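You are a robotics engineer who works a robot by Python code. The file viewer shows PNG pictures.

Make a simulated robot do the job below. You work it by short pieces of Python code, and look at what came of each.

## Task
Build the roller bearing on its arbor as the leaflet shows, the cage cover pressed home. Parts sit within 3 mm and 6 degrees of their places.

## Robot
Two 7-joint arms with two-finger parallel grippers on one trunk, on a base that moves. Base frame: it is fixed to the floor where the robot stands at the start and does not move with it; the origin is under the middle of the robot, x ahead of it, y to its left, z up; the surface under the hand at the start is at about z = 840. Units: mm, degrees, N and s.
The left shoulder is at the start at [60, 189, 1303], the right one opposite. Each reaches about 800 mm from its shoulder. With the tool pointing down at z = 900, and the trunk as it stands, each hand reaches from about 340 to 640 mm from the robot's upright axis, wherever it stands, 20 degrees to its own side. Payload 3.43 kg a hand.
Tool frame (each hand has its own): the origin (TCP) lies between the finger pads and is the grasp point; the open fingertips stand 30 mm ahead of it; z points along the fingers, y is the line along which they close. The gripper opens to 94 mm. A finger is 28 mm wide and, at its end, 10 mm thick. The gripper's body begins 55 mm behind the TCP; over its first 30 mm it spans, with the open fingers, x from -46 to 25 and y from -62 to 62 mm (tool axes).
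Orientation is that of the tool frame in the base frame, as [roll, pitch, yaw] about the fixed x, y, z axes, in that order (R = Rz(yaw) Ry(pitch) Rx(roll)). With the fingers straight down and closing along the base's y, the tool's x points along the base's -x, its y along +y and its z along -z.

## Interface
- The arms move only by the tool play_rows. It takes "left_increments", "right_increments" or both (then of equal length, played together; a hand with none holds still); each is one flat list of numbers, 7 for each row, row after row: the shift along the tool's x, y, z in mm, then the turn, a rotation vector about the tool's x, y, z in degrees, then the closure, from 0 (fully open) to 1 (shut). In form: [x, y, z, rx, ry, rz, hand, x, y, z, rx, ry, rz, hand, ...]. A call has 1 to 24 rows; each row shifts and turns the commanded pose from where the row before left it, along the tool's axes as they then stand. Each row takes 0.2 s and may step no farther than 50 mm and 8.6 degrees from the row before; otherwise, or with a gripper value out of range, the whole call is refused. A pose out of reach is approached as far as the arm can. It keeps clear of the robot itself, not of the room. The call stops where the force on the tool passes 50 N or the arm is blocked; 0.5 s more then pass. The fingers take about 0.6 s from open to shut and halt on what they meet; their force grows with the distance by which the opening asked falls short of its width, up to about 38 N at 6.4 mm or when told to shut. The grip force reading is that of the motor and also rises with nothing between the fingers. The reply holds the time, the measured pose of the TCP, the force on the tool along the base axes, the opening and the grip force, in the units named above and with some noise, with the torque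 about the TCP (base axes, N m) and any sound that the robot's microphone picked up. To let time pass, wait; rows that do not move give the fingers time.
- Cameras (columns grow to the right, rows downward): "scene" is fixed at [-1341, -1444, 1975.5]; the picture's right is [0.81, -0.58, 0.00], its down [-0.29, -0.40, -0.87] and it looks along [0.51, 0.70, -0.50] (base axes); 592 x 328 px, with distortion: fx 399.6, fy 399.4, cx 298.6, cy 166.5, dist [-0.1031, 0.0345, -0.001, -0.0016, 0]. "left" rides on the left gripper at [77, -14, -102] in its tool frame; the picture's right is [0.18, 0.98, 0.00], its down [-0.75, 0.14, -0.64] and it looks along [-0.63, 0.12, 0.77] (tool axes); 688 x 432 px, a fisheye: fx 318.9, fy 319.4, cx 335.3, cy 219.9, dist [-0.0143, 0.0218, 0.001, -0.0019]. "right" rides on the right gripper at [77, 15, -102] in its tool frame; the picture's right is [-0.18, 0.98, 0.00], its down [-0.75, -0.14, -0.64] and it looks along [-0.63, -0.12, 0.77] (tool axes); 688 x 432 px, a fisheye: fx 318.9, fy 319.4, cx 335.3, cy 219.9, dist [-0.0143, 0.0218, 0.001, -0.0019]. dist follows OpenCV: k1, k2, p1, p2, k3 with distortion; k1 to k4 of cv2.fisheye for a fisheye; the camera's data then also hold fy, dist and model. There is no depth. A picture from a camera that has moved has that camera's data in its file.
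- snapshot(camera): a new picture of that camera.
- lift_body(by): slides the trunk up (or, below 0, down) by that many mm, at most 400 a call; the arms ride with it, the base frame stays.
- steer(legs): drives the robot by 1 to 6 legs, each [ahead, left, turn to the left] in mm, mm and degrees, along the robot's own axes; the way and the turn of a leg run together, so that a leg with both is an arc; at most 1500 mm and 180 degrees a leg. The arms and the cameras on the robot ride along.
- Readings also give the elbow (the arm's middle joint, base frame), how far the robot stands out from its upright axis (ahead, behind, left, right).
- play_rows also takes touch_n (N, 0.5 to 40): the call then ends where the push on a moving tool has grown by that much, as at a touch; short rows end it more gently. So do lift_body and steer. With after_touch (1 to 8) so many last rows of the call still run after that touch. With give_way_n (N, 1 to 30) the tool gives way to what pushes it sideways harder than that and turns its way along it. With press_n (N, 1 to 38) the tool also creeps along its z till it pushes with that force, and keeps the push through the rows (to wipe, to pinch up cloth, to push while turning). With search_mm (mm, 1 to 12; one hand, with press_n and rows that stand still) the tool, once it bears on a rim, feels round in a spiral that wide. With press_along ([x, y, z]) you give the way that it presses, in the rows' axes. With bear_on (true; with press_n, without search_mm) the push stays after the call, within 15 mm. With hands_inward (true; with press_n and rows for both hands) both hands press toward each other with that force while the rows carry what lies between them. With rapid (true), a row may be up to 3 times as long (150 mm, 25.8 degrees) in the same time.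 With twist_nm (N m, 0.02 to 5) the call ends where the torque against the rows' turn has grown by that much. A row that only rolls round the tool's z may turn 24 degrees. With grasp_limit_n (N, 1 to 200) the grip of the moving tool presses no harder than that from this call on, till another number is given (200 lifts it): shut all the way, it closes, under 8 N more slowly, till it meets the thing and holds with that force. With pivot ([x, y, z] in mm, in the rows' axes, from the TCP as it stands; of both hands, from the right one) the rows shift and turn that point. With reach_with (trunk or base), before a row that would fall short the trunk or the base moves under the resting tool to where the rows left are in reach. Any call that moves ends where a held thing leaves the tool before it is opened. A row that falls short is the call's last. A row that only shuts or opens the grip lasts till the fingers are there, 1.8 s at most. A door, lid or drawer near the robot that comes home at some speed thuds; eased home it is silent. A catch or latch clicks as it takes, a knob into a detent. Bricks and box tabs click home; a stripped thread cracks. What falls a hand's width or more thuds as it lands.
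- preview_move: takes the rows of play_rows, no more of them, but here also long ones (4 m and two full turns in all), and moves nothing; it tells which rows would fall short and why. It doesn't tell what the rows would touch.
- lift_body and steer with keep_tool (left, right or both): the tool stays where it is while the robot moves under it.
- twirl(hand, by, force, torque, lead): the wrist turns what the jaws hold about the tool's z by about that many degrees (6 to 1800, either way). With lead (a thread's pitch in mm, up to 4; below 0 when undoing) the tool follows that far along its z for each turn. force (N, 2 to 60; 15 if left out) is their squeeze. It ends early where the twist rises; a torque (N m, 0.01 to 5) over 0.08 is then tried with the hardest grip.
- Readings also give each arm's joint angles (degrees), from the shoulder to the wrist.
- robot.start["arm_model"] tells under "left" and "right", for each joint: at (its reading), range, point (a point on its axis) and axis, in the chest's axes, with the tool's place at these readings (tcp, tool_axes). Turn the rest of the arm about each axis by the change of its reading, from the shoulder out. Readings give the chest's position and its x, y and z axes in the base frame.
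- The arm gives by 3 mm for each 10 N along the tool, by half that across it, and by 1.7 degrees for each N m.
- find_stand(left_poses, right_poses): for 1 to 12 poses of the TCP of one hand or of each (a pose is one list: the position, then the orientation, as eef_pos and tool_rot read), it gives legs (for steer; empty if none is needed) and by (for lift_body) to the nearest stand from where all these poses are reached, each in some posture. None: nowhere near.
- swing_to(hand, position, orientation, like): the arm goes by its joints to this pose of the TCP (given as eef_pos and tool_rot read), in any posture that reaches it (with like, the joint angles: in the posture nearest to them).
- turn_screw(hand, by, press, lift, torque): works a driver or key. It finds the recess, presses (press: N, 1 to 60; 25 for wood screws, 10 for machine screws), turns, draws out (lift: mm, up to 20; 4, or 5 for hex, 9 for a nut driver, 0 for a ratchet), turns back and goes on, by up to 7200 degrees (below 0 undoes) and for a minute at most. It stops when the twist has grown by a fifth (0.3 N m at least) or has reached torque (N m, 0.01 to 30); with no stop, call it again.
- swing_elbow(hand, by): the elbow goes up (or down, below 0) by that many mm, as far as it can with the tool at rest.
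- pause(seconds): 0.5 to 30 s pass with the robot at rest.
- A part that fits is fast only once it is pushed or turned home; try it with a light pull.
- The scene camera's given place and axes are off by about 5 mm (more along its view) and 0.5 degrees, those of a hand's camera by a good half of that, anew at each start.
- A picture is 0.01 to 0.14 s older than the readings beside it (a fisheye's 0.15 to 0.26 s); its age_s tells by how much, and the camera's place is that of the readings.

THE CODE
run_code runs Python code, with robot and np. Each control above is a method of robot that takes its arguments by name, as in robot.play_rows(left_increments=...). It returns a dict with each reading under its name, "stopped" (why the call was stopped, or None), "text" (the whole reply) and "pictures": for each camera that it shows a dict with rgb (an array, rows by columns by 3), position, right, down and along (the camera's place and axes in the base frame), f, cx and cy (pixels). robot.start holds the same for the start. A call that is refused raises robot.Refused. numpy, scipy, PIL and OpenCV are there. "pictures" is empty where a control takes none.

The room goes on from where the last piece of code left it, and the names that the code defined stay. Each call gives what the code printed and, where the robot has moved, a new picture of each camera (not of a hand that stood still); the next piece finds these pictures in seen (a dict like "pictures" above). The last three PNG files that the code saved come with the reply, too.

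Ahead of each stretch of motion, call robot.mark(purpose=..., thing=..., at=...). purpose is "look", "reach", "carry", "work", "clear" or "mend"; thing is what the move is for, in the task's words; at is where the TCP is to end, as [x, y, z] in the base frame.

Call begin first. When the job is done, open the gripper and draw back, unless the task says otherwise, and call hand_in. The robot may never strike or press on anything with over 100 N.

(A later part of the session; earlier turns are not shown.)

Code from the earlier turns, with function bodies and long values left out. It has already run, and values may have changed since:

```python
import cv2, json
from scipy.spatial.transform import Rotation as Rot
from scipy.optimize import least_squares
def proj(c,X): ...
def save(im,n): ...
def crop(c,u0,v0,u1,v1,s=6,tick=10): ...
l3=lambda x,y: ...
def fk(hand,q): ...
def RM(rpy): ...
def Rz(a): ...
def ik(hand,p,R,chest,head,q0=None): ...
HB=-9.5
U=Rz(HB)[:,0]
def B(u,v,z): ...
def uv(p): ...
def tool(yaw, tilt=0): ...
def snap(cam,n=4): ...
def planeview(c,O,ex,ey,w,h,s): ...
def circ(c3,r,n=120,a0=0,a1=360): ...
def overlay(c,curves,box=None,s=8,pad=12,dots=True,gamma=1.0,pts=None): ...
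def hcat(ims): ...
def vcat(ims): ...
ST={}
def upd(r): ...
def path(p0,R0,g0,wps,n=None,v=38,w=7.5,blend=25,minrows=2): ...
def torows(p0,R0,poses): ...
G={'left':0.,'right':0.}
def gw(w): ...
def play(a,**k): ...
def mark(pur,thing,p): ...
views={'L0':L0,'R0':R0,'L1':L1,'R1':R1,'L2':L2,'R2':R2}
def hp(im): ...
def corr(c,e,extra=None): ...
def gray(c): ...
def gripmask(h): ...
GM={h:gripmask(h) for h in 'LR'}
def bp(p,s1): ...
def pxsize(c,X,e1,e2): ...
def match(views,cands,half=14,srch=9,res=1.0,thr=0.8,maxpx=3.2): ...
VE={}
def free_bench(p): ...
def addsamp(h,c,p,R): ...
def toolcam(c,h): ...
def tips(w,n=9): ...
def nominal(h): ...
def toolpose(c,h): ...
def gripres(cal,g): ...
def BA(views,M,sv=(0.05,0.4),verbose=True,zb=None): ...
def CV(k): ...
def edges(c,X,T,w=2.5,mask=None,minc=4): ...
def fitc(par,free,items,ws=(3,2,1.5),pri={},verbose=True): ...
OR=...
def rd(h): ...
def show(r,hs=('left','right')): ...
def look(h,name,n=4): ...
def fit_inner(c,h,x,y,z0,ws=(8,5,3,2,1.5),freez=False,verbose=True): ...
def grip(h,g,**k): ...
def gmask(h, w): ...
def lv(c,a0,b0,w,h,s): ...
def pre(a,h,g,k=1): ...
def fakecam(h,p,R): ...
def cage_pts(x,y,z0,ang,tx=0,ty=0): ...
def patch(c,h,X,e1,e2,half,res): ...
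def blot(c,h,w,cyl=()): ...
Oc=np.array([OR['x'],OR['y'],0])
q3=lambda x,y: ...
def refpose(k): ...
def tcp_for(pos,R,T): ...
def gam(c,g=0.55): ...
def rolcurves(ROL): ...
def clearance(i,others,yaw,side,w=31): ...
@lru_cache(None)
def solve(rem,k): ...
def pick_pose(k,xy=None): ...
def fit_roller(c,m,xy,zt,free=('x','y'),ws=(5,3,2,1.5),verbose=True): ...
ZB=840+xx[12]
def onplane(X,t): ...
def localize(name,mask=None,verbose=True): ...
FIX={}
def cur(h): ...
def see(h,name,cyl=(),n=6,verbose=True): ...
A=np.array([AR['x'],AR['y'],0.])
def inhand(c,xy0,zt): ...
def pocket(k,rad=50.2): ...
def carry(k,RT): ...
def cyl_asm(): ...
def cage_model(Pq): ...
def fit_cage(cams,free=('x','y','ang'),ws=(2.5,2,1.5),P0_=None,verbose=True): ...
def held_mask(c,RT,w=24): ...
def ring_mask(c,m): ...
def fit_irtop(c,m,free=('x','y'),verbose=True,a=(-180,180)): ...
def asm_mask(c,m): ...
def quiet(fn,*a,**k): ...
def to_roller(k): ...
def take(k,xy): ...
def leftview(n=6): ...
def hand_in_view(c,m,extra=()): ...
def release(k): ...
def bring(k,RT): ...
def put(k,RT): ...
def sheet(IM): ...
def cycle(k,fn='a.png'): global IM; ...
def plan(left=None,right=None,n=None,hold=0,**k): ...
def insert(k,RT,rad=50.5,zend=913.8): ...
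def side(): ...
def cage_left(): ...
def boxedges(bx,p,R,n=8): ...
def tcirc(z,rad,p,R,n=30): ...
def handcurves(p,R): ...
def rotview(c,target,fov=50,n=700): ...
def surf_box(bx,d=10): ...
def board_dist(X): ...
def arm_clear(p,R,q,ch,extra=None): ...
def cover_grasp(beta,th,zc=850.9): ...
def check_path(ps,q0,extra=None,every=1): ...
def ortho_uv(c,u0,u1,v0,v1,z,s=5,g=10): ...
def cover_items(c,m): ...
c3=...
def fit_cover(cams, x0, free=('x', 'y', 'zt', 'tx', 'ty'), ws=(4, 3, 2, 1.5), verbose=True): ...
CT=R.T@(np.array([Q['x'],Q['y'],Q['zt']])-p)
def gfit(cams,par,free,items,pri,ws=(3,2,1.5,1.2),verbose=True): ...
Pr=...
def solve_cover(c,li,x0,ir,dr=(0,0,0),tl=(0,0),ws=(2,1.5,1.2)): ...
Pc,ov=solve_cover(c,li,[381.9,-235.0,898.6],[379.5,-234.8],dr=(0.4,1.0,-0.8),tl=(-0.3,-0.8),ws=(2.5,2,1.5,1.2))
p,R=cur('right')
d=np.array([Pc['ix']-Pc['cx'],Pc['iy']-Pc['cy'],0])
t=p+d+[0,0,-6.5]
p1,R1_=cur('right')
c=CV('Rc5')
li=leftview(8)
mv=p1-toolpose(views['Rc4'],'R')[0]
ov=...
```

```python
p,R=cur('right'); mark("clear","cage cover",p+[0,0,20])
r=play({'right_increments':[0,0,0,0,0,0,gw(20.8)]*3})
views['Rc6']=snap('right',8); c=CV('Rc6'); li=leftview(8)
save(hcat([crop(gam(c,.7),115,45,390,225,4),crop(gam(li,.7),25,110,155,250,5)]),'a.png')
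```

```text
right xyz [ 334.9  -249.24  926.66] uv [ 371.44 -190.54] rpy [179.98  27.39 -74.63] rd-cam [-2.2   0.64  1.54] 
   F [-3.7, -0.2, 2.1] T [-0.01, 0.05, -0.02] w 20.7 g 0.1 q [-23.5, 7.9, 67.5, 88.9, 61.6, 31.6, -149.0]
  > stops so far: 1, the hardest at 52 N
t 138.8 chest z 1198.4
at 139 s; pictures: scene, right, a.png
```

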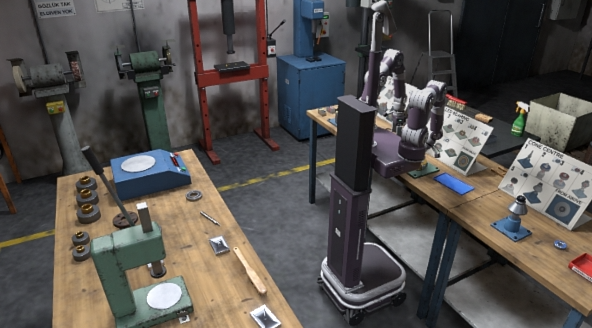

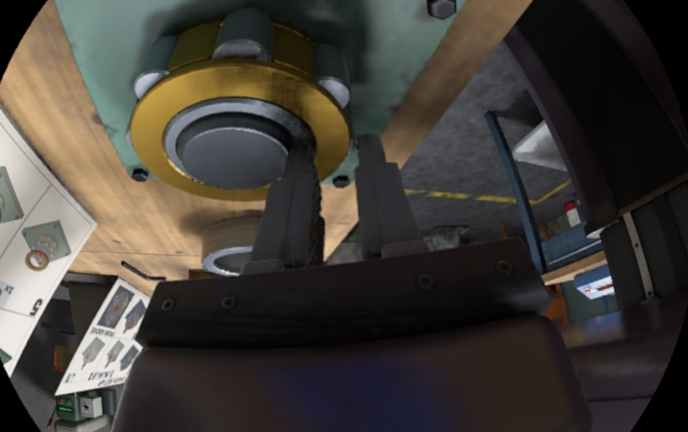

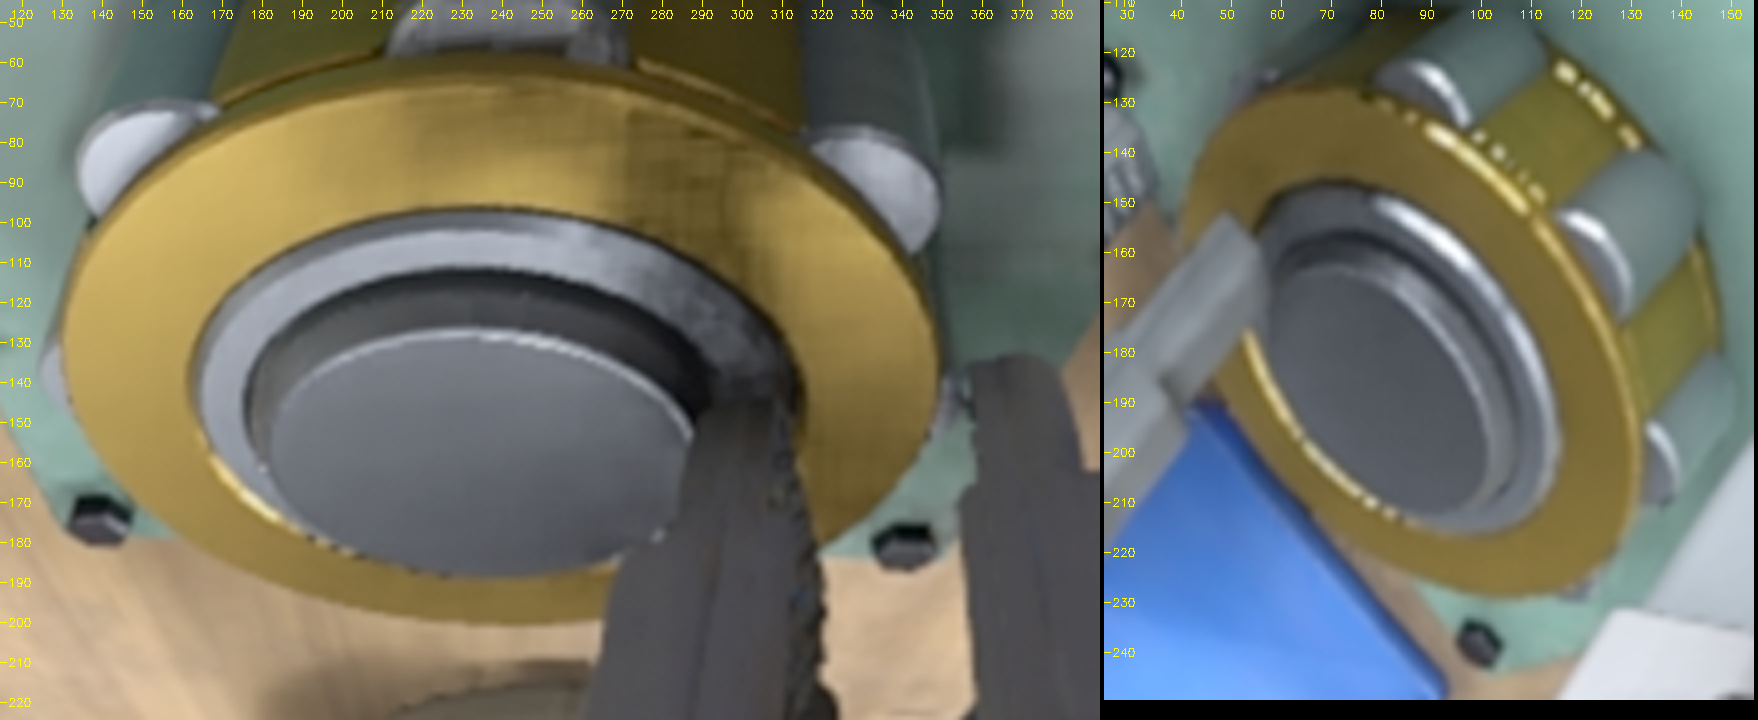

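```python
def cover_left(li,z0=889.0,masked=True):
    ml=hand_in_view(li,GM['L']) if masked else GM['L']
    par=dict(ax=A[0],ay=A[1],az=896.1,cx=379.3,cy=-234.7,cz=z0,ctx=0,cty=0,cri=38.85,cro=55.6,cdz=-3.85)
    its=[('l','c','cri',0,-70,70),('l','c','cro',0,85,275),('l','c','cro','cdz',-65,65),('l','a',26.4,0,100,260)]
    return gfit({'l':(li,ml)},par,['cx','cy','cz','ctx','cty'],its,{'cx':.3,'cy':.3,'ctx':1,'cty':1},ws=(2.5,2,1.5,1.2))
Pe,ov=cover_left(li); LI_before=li
Pe2,ov2=solve_cover(c,li,[379.2,-234.6,889.0],[379.2,-234.6],dr=(-0.8,-0.5,0),ws=(3,2.5,2,1.5,1.2))
save(hcat([overlay(ov2['r'][0],ov2['r'][1],box=[115,45,370,225],s=4,gamma=.7),overlay(*ov['l'],box=[25,110,155,250],s=5,gamma=.7)]),'a.png')
p,R=cur('right'); Rpr=tool(103.8); Ic=np.array([379.3,-234.8,0]); ppr=Ic+[0,0,889.2+31.5+4]
mark("work","cage cover",ppr-[0,0,4])
WP=[(p+[-1,0,16],R,gw(21)),(Ic+[0,0,940],Rpr,gw(86)),(ppr,Rpr,gw(86))]
for p_,R_,g in path(p,R,G['right'],WP,v=20,blend=5): print(np.round(min((p_+R_@[x,y,31.5])[2] for x in(-14,14) for y in(-50,50)),1),end=' ')
```

```text
{'cx': (378.94, 0.23), 'cy': (-234.71, 0.29), 'cz': (889.72, 0.33), 'ctx': (-0.09, 0.46), 'cty': (0.88, 0.33)}
   [(28, 0.15), (17, -0.04), (27, -0.07), (26, 0.34)]
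{'cx': (378.08, 0.18), 'cy': (-235.49, 0.2), 'cz': (889.51, 0.16), 'r_dx': (-1.76, 0.21), 'r_dy': (-0.52, 0.42), 'r_dz': (-0.33, 0.25), 'l_dx': (1.43, 0.2), 'l_dy': (0.99, 0.39), 'l_dz': (-0.1, 0.24), 'ix': (378.97, 0.16), 'iy': (-234.59, 0.21), 'ctx': (-0.13, 0.16), 'cty': (0.1, 0.12), 'cri': (38.76, 0.11), 'cro': (55.23, 0.14), 'cdz': (-3.39, 0.21)}
   [(47, -0.14), (42, -0.03), (28, 0.21), (2, 0.14), (34, -0.03), (39, 0.14), (33, -0.43), (38, -0.49), (4, 0.62), (36, 0.04), (20, -0.26), (20, 0.05), (2, 0.93), (15, 0.1)]
900.0 907.8 907.3 907.5 908.2 899.0 893.2
at 139 s; pictures: a.png
```

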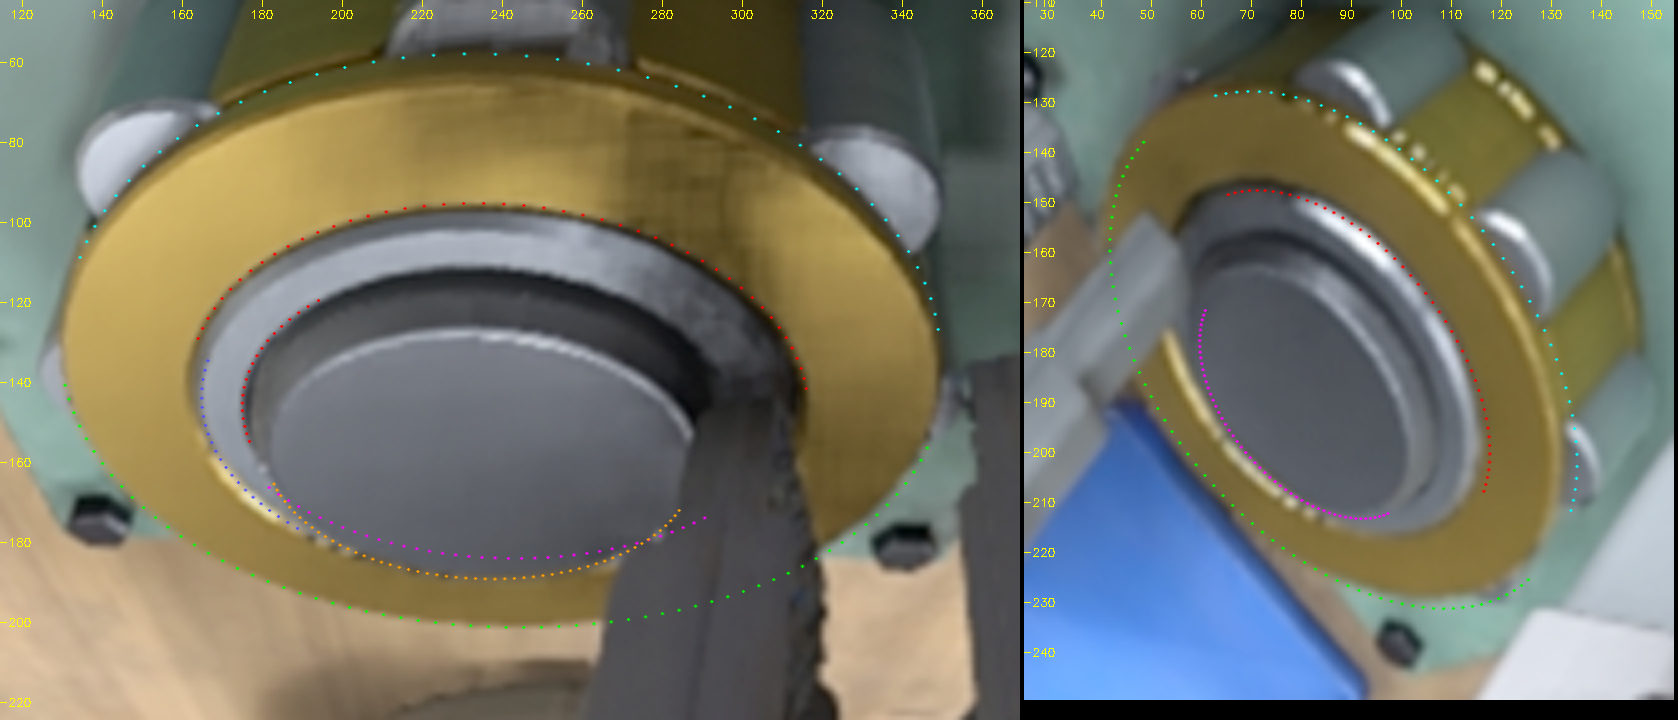

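```python
def leftview(n=6,name='L12'):
    views[name]=snap('left',n); VE.pop(name,None); c=CV(name)
    m=hand_in_view(c,blot(c,'L',ST['left_width'],[(Oc,75,838,878),(A,66,852,900)]))
    c=localize(name,m,verbose=False); FIX['left']=(views[name]['position'].copy(),refpose(name)); return c
LB=leftview(8,'Lb'); Pe,ov=cover_left(LB)
ppr=Ic+[0,0,889.5+31.5+6]
WP=[(p+[-1,0,16],R,gw(21)),(Ic+[0,0,941],Rpr,gw(86)),(ppr,Rpr,gw(86))]
r=play(plan(right=WP,v=20,w=6.5,blend=5,hold=1))
c=see('right','Rq0',cyl_asm()); print(cur('right')[0],ppr)
```

```text
{'cx': (378.82, 0.15), 'cy': (-234.86, 0.29), 'cz': (889.43, 0.26), 'ctx': (-0.89, 0.31), 'cty': (0.41, 0.2)}
   [(42, 0.04), (36, -0.04), (16, -0.76), (36, 0.11)]
right xyz [ 378.81 -233.62  925.69] uv [ 412.17 -167.9 ] rpy [-179.8     0.18  -76.17] rd-cam [ 1.09 -1.08  1.91] 
   F [-0.1, 0.6, -0.2] T [0.0, 0.0, 0.02] w 86.7 g 0.1 q [-39.5, 29.3, 32.6, 100.7, 0.7, 17.1, -74.3]
  > stops so far: 1, the hardest at 52 N
t 141.0 chest z 1198.2
loc Rq0 29 [ 0.03 -0.03 -0.1  -0.01 -1.28  0.84] sd [0.37 0.35 0.46] med 0.3
[ 378.98 -234.84  926.57] [ 379.3 -234.8  927. ]
at 141 s; pictures: scene, right
```

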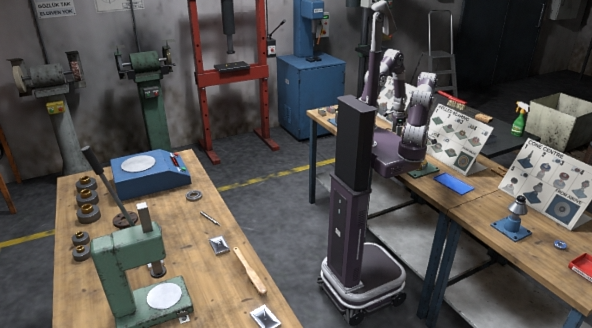

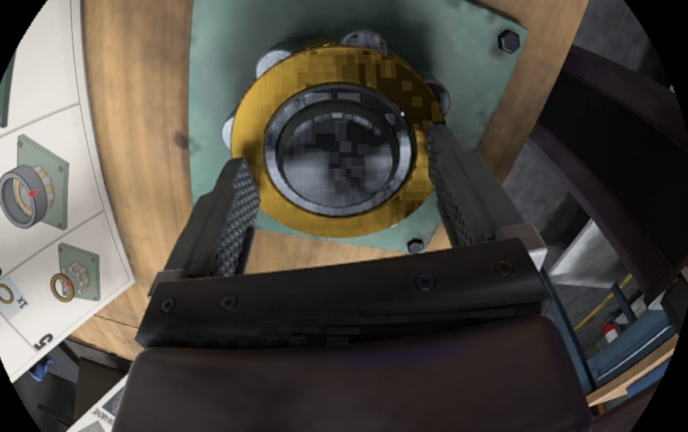

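```python
mark("work","cage cover",Ic+[0,0,920])
r=play({'right_increments':[0,0,0,0,0,0,G['right']]*10},press_n=35)
print(r['text'])
c=see('right','Rq1',cyl_asm()); print(cur('right')[0])
```

```text
right xyz [ 380.16 -234.94  920.89] uv [ 413.72 -168.97] rpy [179.98  -0.01 -76.14] rd-cam [-1.16 -0.06  0.21] 
   F [-0.4, -4.5, 35.5] T [-0.33, 0.37, 0.05] w 86.6 g 0.0 q [-39.4, 30.8, 32.6, 99.5, 0.2, 17.1, -73.9]
  > heard: snap
  > stops so far: 1, the hardest at 52 N
t 143.2 chest z 1197.6
clock: 143.2
left_eef_pos: [434.3, -14.2, 978.6]
left_tool_rot: [-179.7, -0.1, 145.7]
left_wrist_force: [-0.4, -0.4, -0.1]
left_mean force: [0.12, 0.03, 0.04]
left_ft_torque: [0.01, 0.01, 0.0]
left_width: 93.7
left_finger_force: 0.2
left_joint angles: [14.0, 19.4, 26.4, 118.1, 0.3, 16.3, -39.3]
left_elbow: [328.8, -24.1, 1434.6]
right_eef_pos: [379.0, -235.0, 921.1]
right_tool_rot: [179.9, 0.0, -76.2]
right_wrist_force: [-0.4, -4.5, 35.5]
right_mean force: [-0.74, -3.62, 26.8]
right_ft_torque: [-0.33, 0.37, 0.05]
right_width: 86.6
right_finger_force: 0.0
right_joint angles: [-39.4, 30.8, 32.6, 99.5, 0.2, 17.1, -73.9]
right_elbow: [284.8, -292.9, 1375.4]
right joints allow a turn about the tool's z of: [240.0, -90.0]
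trunk travel left (down, up): [-770.0, 220.0]
robot x, y, heading: [50.3, -211.3, -9.2]
stands out: [398.0, 246.0, 323.0, 281.0]
chest position: [46.6, -214.4, 1197.6]
chest axes: [[0.9868, -0.1619, 0.0007], [0.1619, 0.9868, -0.0001], [-0.0007, 0.0002, 1.0]]
heard: snap
stops so far: 1, the hardest at 52 N
loc Rq1 33 [-0.03  0.02 -0.07 -0.86 -0.53  0.25] sd [0.35 0.34 0.46] med 0.37
[ 379.35 -235.52  921.1 ]
at 143 s; pictures: scene, right
```

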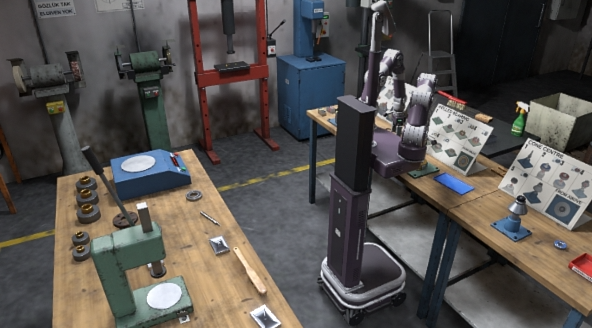

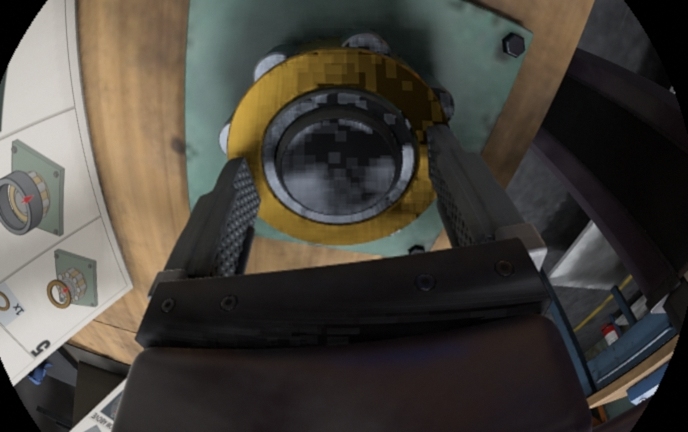

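```python
m86=gmask('R',86.6); best=[]
for ps_ in(0,15,30,45,60,75,90,105):
    for u in range(340,500,20):
        for v in range(-380,-290,20):
            for z in(960,990):
                pk=B(u,v,z); fc=fakecam('R',pk,tool(HB+ps_)); qq=proj(fc,np.r_[circ(A+[0,0,905],72,24),circ(A+[0,0,860],72,24)])
                ok=(qq[:,0]>0)&(qq[:,0]<687)&(qq[:,1]>0)&(qq[:,1]<431); best.append((m86[qq[ok,1].astype(int),qq[ok,0].astype(int)].sum(),ps_,u,v,z))
for ps_ in(0,15,30,45,60,75,90,105): print(sorted([b for b in best if b[1]==ps_])[-2:])
its=[it for k in('L0','L1','L2','L4','L9','R0') for it in((CV(k),GM[k[0]],'ro','zt',100,260),(CV(k),GM[k[0]],'ri','zt',-80,80),(CV(k),GM[k[0]],'ro','zb',-60,60))]
OR,cs=fitc(OR,['x','y','zt','ro','ri'],its,ws=(2.5,2,1.5)); Oc=np.array([OR['x'],OR['y'],0])
v1=rotview(CV('Rj4'),Oc+[0,0,857],42,700); v2=rotview(CV('L4'),Oc+[0,0,857],50,700)
cv_=[circ(Oc+[0,0,OR['zt']],OR['ri'],40),circ(Oc+[0,0,OR['zt']-6],57,40),circ(Oc+[0,0,ZB],62.5,40)]
save(hcat([overlay(v,cv_,box=[0,0,700,700],s=1,gamma=.6) for v in(v1,v2)]),'a.png')
```

```text
[(np.uint64(46), 0, 400, -360, 990), (np.uint64(47), 0, 380, -380, 990)]
[(np.uint64(45), 15, 440, -380, 990), (np.uint64(48), 15, 440, -360, 990)]
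[(np.uint64(46), 30, 480, -360, 990), (np.uint64(48), 30, 480, -380, 990)]
[(np.uint64(32), 45, 460, -300, 990), (np.uint64(34), 45, 440, -300, 990)]
[(np.uint64(30), 60, 480, -300, 990), (np.uint64(32), 60, 460, -300, 990)]
[(np.uint64(26), 75, 480, -300, 990), (np.uint64(27), 75, 380, -300, 990)]
[(np.uint64(24), 90, 400, -320, 990), (np.uint64(28), 90, 400, -300, 990)]
[(np.uint64(25), 105, 420, -300, 990), (np.uint64(27), 105, 440, -300, 990)]
{'x': 399.95, 'y': 25.43, 'zt': 875.94, 'ro': 71.14, 'ri': 57.3, 'zb': 838.3}
  n,med,mad [(53, 0.21, 0.23), (54, -0.04, 0.16), (36, 0.37, 0.38), (54, -0.08, 0.12), (54, -0.19, 0.19), (25, -0.0, 0.13), (25, 0.06, 0.11), (33, 0.09, 0.16), (19, -0.16, 0.16), (15, -0.04, 0.08), (33, 0.2, 0.33), (25, 0.23, 0.23), (53, -0.3, 0.3), (16, 1.15, 1.15), (1, 1.35, 1.35), (48, 0.04, 0.06), (53, -0.11, 0.13), (21, -0.2, 0.21)]
at 143 s; pictures: a.png
```

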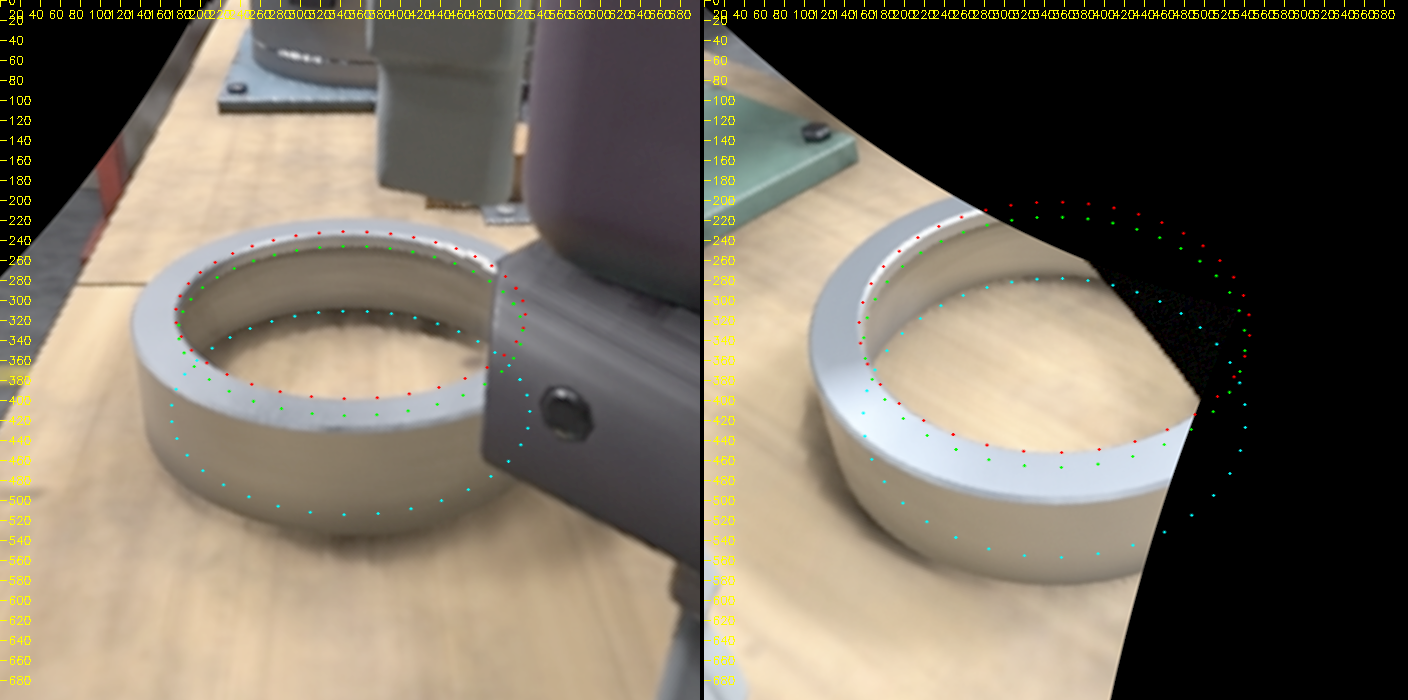

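```python
p,R=cur('right'); leftview(4,'Lc')
RO_=tool(HB-90); DO=19.0
pgo=Oc+63.3*U+[0,0,876.0-DO+31.5]; WO=gw(32)
rpark=B(480,-365,990)
mark("clear","cage cover",rpark); mark("reach","outer ring",pgo)
a=plan(left=[(pgo+[0,0,50],RO_,WO),(pgo+[0,0,DO+8],RO_,WO)],right=[(p+[0,0,45],R,None),(rpark,tool(HB+30),None)],blend=15,hold=1)
r=play(a)
lo=see('left','Lo0',[(Oc,75,838,878),(A,66,852,900)]); rw=see('right','Rw0',cyl_asm())
def outer_items(c,m): return [(c,m,'ro','zt',95,265),(c,m,'ri','zt',-85,85),(c,m,'ro','zb',-65,65)]
Q,cs=fitc(OR,['x','y'],outer_items(lo,gmask('L',32)),ws=(4,3,2,1.5)); print(cur('left')[0]-pgo)
RR=[];cr=[]
for k in range(8):
    t=pocket(k,50.4); cr.append(circ(t+[0,0,883.2],11,24))
save(hcat([overlay(lo,cs,s=3,gamma=.8),overlay(rw,cr+[circ(Ic+[0,0,889.5],55.6,60)],s=6,gamma=.7,pad=25)]),'a.png')
```

```text
left xyz [461.92  16.02 916.03] uv [452.94  92.04] rpy [179.93   0.16  80.48] rd-cam [3.08 0.08 2.27] 
   F [-1.2, -0.5, 0.8] T [-0.01, 0.0, 0.0] w 31.7 g 0.0 q [19.0, 31.9, 28.6, 107.3, 1.2, 12.1, -110.3]
right xyz [ 414.04 -438.17  976.15] uv [ 480.68 -363.82] rpy [ 179.52    0.27 -159.26] rd-cam [-1.64 -0.63  1.35] 
   F [0.3, -0.4, 0.9] T [0.06, -0.01, -0.02] w 86.7 g 0.1 q [-4.3, 20.5, 30.7, 106.6, 1.7, 22.0, -27.2]
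  > stops so far: 1, the hardest at 52 N
t 147.1 chest z 1197.2
loc Lo0 24 [-0.02  0.01  0.07  1.87 -0.61  0.93] sd [0.26 0.34 0.45] med 0.29
loc Rw0 70 [-0.03  0.05 -0.07 -0.79  0.44  0.05] sd [0.39 0.36 0.29] med 0.18
{'x': 399.62, 'y': 25.86, 'zt': 875.94, 'ro': 71.14, 'ri': 57.3, 'zb': 838.3}
  n,med,mad [(42, 0.04, 0.12), (55, -0.15, 0.33), (34, 0.26, 0.4)]
[ 1.48  0.4  28.49]
at 147 s; pictures: scene, right, left, a.png
```

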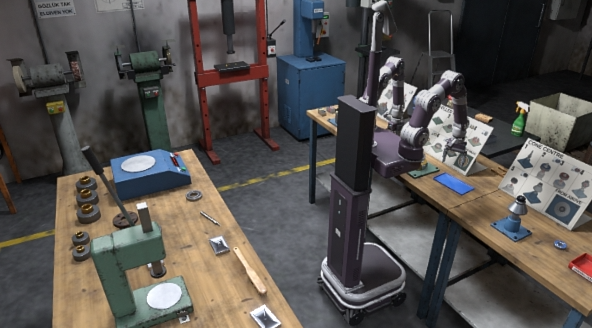

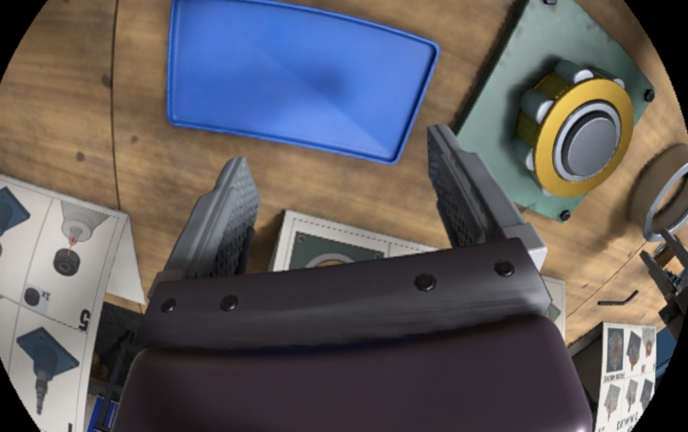

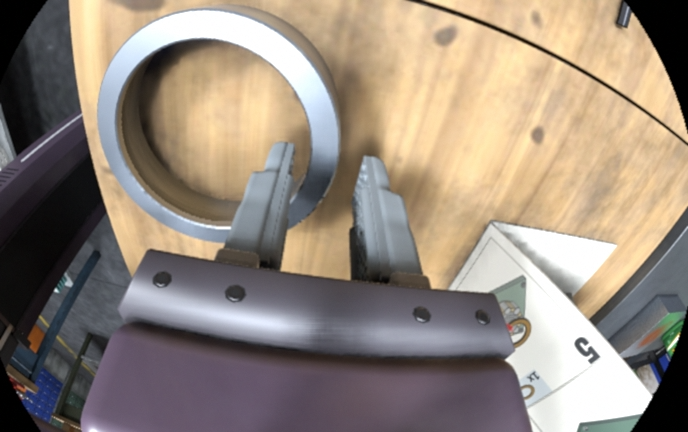

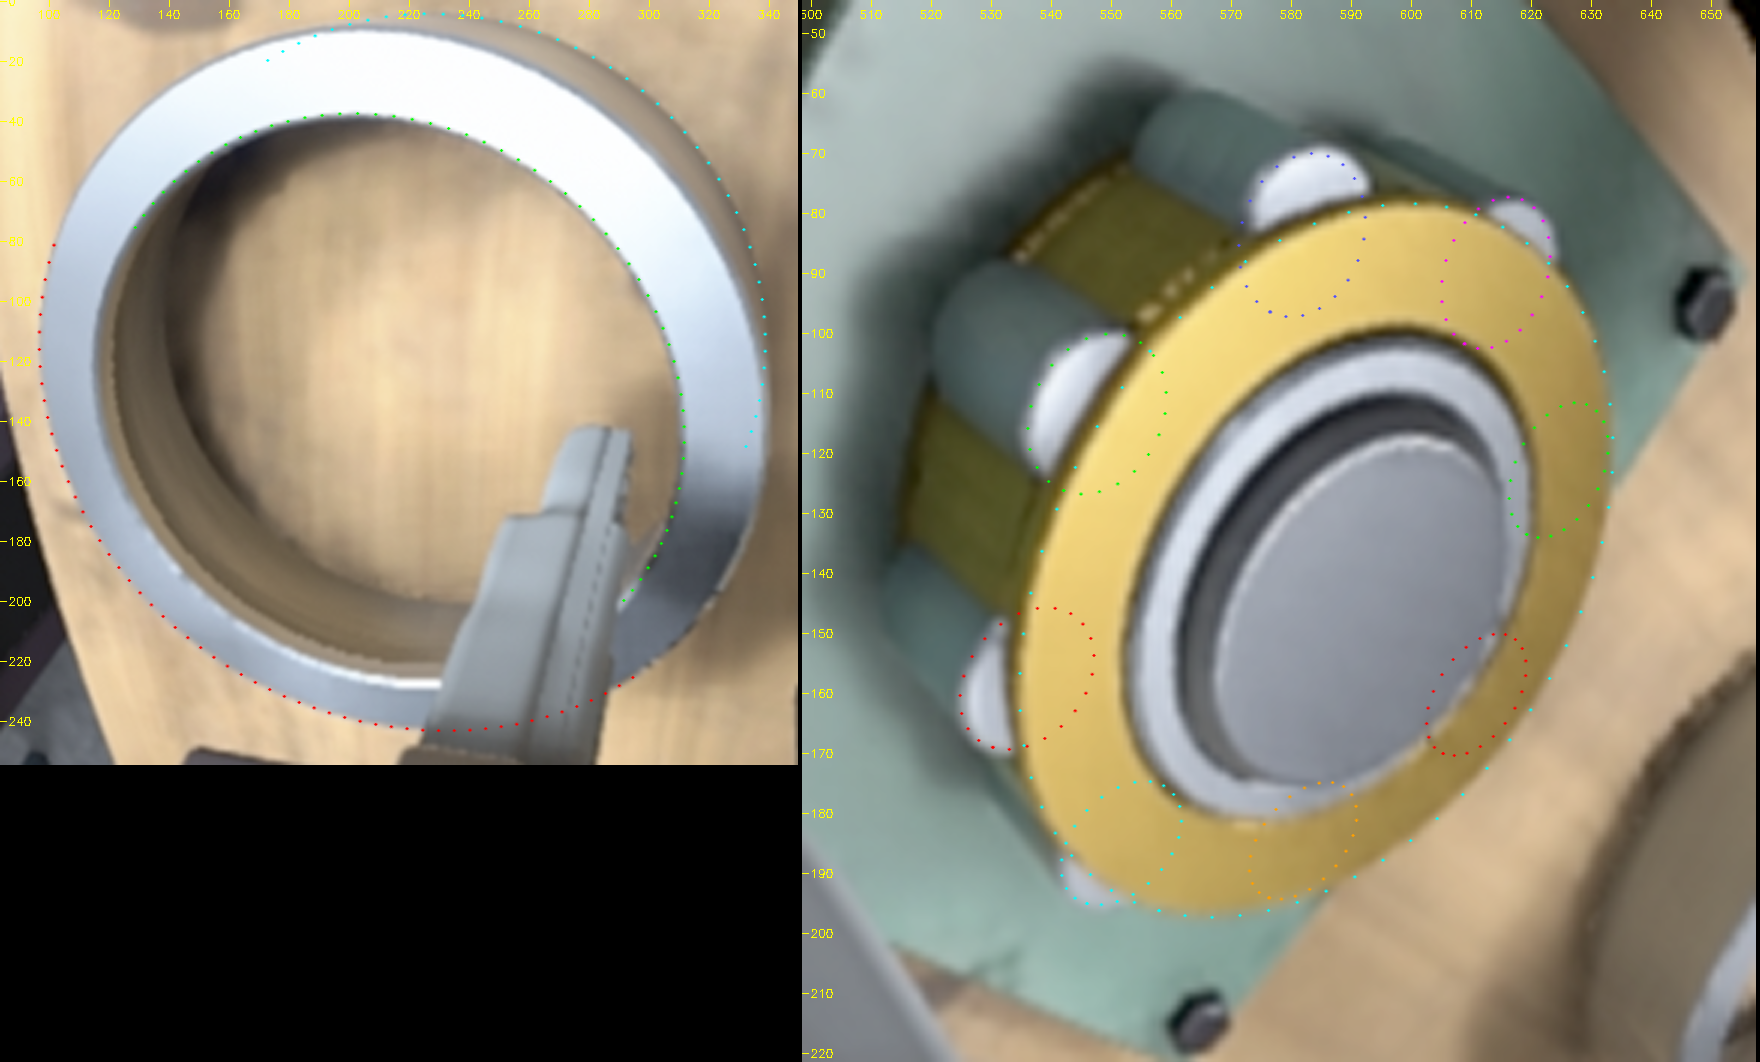

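```python
Oc=np.array([Q['x'],Q['y'],0]); pgo=Oc+63.3*U+[0,0,876.0-DO+31.5]
mark("reach","outer ring",pgo)
r=play(plan(left=[(pgo+[0,0,DO+3],RO_,WO),(pgo,RO_,WO)],v=5,blend=2),touch_n=6)
assert not r['stopped']
r=grip('left',1.0)
lo=see('left','Lo1',[(Oc,75,838,878),(A,66,852,900)]); p,R=cur('left')
def fit_outer(cams,x0,tl=(0,0),ws=(4,3,2,1.5,1.2),extra=[],par2={},pri2={}):
    par=dict(ox=x0[0],oy=x0[1],oz=x0[2],otx=tl[0],oty=tl[1],**par2); its=list(extra)
    for k in cams: its+=[(k,'o',70.9,0,95,265),(k,'o',57.35,0,-85,85),(k,'o',71.2,-37.2,-60,60)]
    pri={'otx':4,'oty':4,**pri2}
    return gfit(cams,par,['ox','oy','oz']+list(pri),its,pri,ws=ws)
Po,ov=fit_outer({'l':(lo,gmask('L',ST['left_width']))},[Oc[0],Oc[1],876])
OT0=R.T@(np.array([Po['ox'],Po['oy'],Po['oz']])-p); print('in tool',OT0,p)
assert 12<ST['left_width']<18
mark("carry","outer ring",Ic+63.3*U+[0,0,921])
r=play(plan(left=[(p+[0,0,30],R,1)],v=12,hold=2))
lo2=see('left','Lo2',[(Oc,78,838,915),(A,66,852,900)]); p,R=cur('left')
Po2,ov2=fit_outer({'l':(lo2,gmask('L',ST['left_width']))},p+R@OT0,ws=(8,6,4,3,2,1.5))
print('in tool',R.T@(np.array([Po2['ox'],Po2['oy'],Po2['oz']])-p))
save(hcat([overlay(*ov['l'],box=[60,0,380,270],s=3,gamma=.8)[:, :900],overlay(*ov2['l'],box=[60,0,380,270],s=3,gamma=.8)[:, :900]]),'a.png')
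```

```text
left xyz [461.18  16.28 888.04] uv [452.16  92.17] rpy [-179.7    -0.21   80.48] rd-cam [ 2.72  1.22 -0.94] 
   F [0.1, -0.4, 0.0] T [0.02, 0.01, 0.01] w 31.7 g 0.0 q [18.8, 36.5, 30.2, 104.8, -1.5, 8.6, -107.5]
  > stops so far: 1, the hardest at 52 N
t 149.0 chest z 1197.2
left xyz [461.19  15.61 885.78] uv [452.29  91.51] rpy [179.89  -0.18  80.56] rd-cam [2.51 0.99 1.12] 
   F [-0.4, 0.9, 4.0] T [0.31, -0.23, 0.25] w 16.2 g 38.9 q [18.8, 36.5, 30.3, 104.9, -0.5, 8.1, -108.5]
  > stops so far: 1, the hardest at 52 N
t 149.7 chest z 1197.3
loc Lo1 19 [-0.03  0.    0.05  0.83  0.45  1.42] sd [0.29 0.32 0.42] med 0.41
{'ox': (399.71, 0.1), 'oy': (26.38, 0.07), 'oz': (876.32, 0.21), 'otx': (0.44, 0.16), 'oty': (-0.03, 0.17)}
   [(27, -0.04), (39, 0.03), (31, -0.06)]
in tool [  0.04 -63.26  10.81] [462.09  16.   887.25]
left xyz [463.71  15.19 915.48] uv [454.84  91.52] rpy [-179.65   -0.1    80.3 ] rd-cam [1.19 1.91 2.22] 
   F [-0.5, 0.5, -11.9] T [-0.15, -0.72, -0.01] w 16.3 g 37.8 q [18.7, 31.8, 28.7, 107.5, -0.8, 12.1, -108.2]
  > stops so far: 1, the hardest at 52 N
t 152.0 chest z 1197.6
loc Lo2 26 [ 0.    0.03  0.11 -0.52  0.49  1.61] sd [0.26 0.35 0.42] med 0.43
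{'ox': (400.89, 0.1), 'oy': (26.54, 0.06), 'oz': (906.27, 0.22), 'otx': (0.34, 0.15), 'oty': (-0.05, 0.16)}
   [(27, -0.06), (39, 0.06), (34, -0.01)]
in tool [  0.28 -63.26  11.23]
at 152 s; pictures: scene, left, a.png
```

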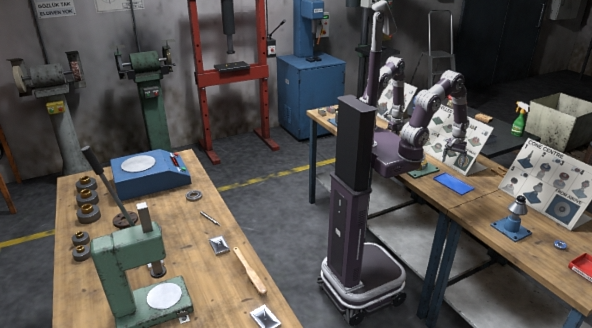

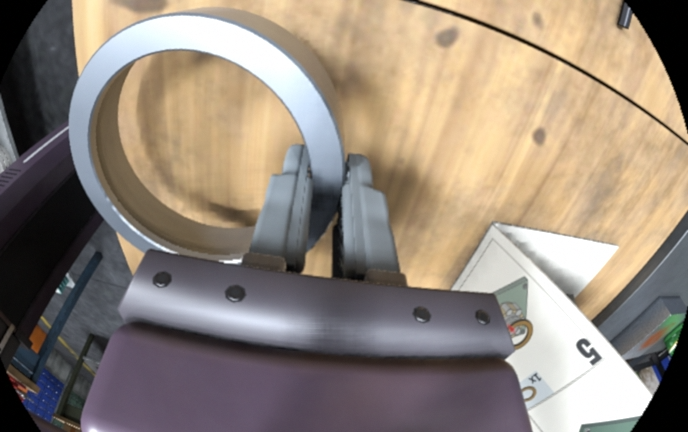

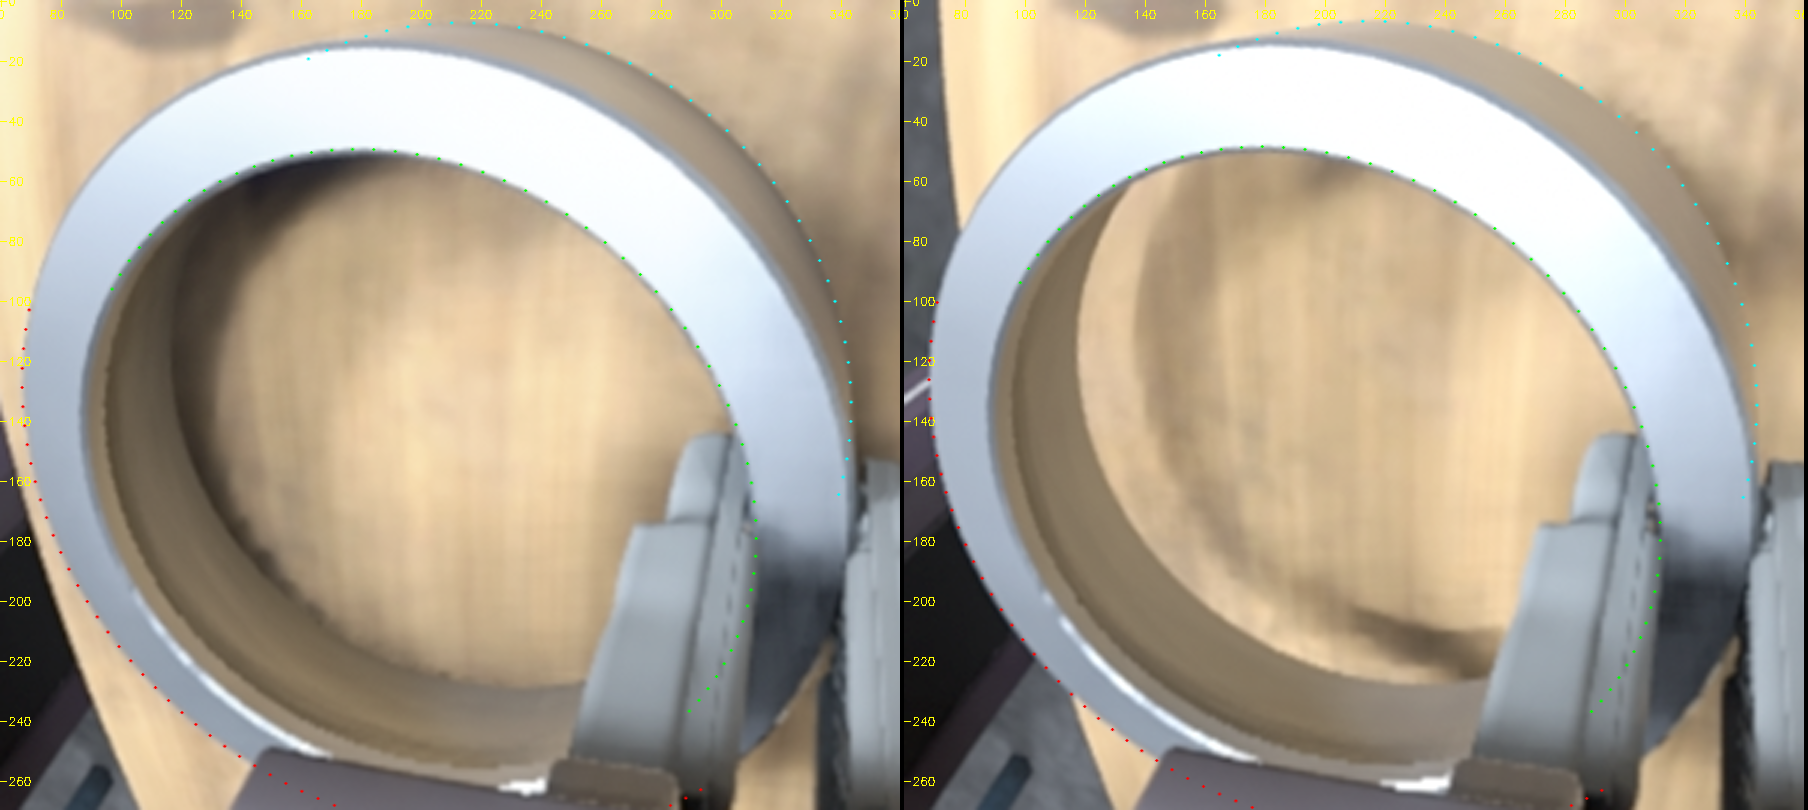

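```python
p,R=cur('left'); OT=R.T@(np.array([Po2['ox'],Po2['oy'],Po2['oz']])-p)
Rk_=R  # keep the present, level attitude
hv=Ic+[0,0,889.0+37.8]-Rk_@OT
mark("carry","outer ring",hv-[0,0,17])
r=play(plan(left=[(p+[-8,-30,40],Rk_,1),(hv+[0,0,21],Rk_,1),(hv+[0,0,12],Rk_,1),(hv,Rk_,1)],v=26,blend=9,hold=1))
lo=see('left','Lo3',[(A,78,852,930)]); rw=see('right','Rw1',[(A,78,852,930)])
p,R=cur('left'); print(p-hv,p+R@OT)
cvs=[circ(Ic+[0,0,889.5],55.6,50),circ(A+[0,0,896.1],26.4,40),circ(p+R@OT,70.9,60),circ(p+R@OT-[0,0,37.2],71.2,60)]
save(hcat([overlay(lo,cvs,box=[60,0,360,270],s=3,gamma=.7),overlay(rw,cvs,s=4,gamma=.7)]),'a.png')
```

```text
left xyz [ 440.03 -245.31  937.96] uv [ 474.49 -169.32] rpy [-179.76   -0.06   80.26] rd-cam [ 1.47 -0.89 -0.36] 
   F [0.0, 0.0, -12.8] T [-0.16, -0.75, 0.0] w 16.5 g 37.9 q [-25.1, 32.8, 25.2, 101.7, 0.3, 20.4, -65.6]
  > stops so far: 1, the hardest at 52 N
t 156.1 chest z 1197.1
loc Lo3 40 [-0.07  0.04  0.05  0.84 -1.3  -0.26] sd [0.3  0.3  0.29] med 0.28
loc Rw1 69 [-0.02  0.03 -0.08 -0.54 -0.28  1.04] sd [0.39 0.37 0.3 ] med 0.2
[-0.82 -1.08  0.17] [ 378.52 -235.8   926.85]
at 156 s; pictures: scene, left, a.png
```

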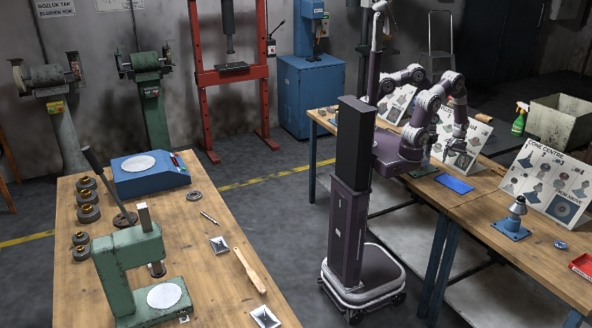

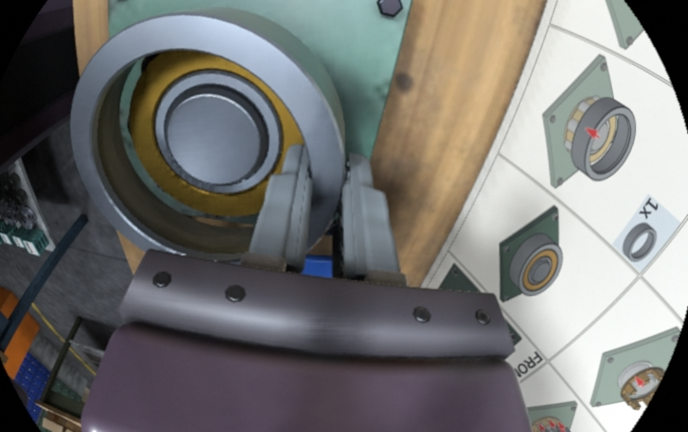

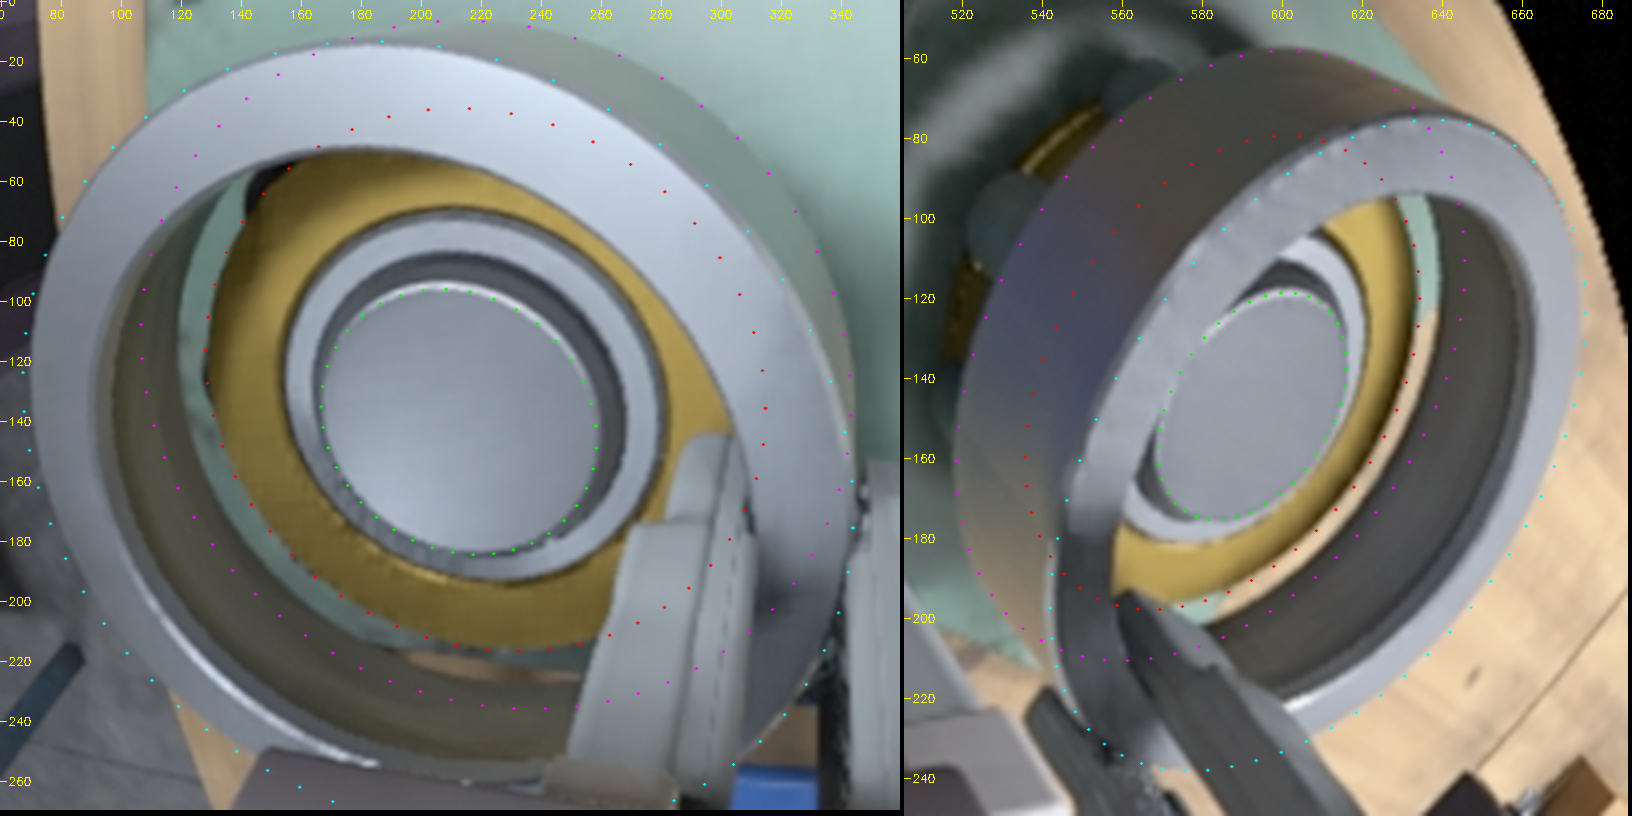

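```python
def solve_outer(lo,rw,x0,tl=(0.3,0),ws=(3,2,1.5,1.2)):
    ml=gmask('L',ST['left_width']); mr=gmask('R',ST['right_width'])
    p,R=cur('left'); X=np.array([[x,y,z] for x in(-17,17) for y in(-28,28) for z in(-90,-30,31)])@R.T+p; cv2.fillConvexPoly(mr,cv2.convexHull(proj(rw,X).astype(np.int32)),0)
    extra=[('l','a',26.4,0,-180,180),('l','i',31.3,0,-90,90),('l','i',36.5,0,-100,100),('r','a',26.4,0,80,280),('l','o','rb',-37.6,110,250),('r','o','rb',-37.6,130,230)]
    par2=dict(ax=A[0],ay=A[1],az=896.1,ix=379.2,iy=-234.7,iz=890.2,rb=63.5)
    pri2={'ix':.4,'iy':.4,'rb':1,'l_dx':.5,'l_dy':.5,'l_dz':.5,'r_dx':.5,'r_dy':.5,'r_dz':.4}
    return fit_outer({'l':(lo,ml),'r':(rw,mr)},x0,tl,ws,extra,par2,pri2)
Po3,ov=solve_outer(lo,rw,p+R@OT)
save(hcat([overlay(*ov['l'],box=[60,0,360,270],s=3,gamma=.7),overlay(*ov['r'],box=[505,45,688,250],s=4,gamma=.7)]),'a.png')
```

```text
{'ox': (377.92, 0.1), 'oy': (-236.89, 0.1), 'oz': (925.86, 0.15), 'otx': (0.98, 0.09), 'oty': (-0.29, 0.07), 'ix': (378.91, 0.09), 'iy': (-235.9, 0.09), 'rb': (64.47, 0.14), 'l_dx': (-0.54, 0.08), 'l_dy': (-1.08, 0.09), 'l_dz': (-0.1, 0.15), 'r_dx': (-0.16, 0.12), 'r_dy': (-0.36, 0.26), 'r_dz': (-0.6, 0.21)}
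   [(120, 0.33), (52, -0.11), (55, -0.01), (45, 0.2), (35, -0.02), (29, 0.13), (27, -0.05), (42, -0.0), (31, 0.05), (26, -0.1), (38, -0.24), (40, 0.11)]
at 156 s; pictures: a.png
```

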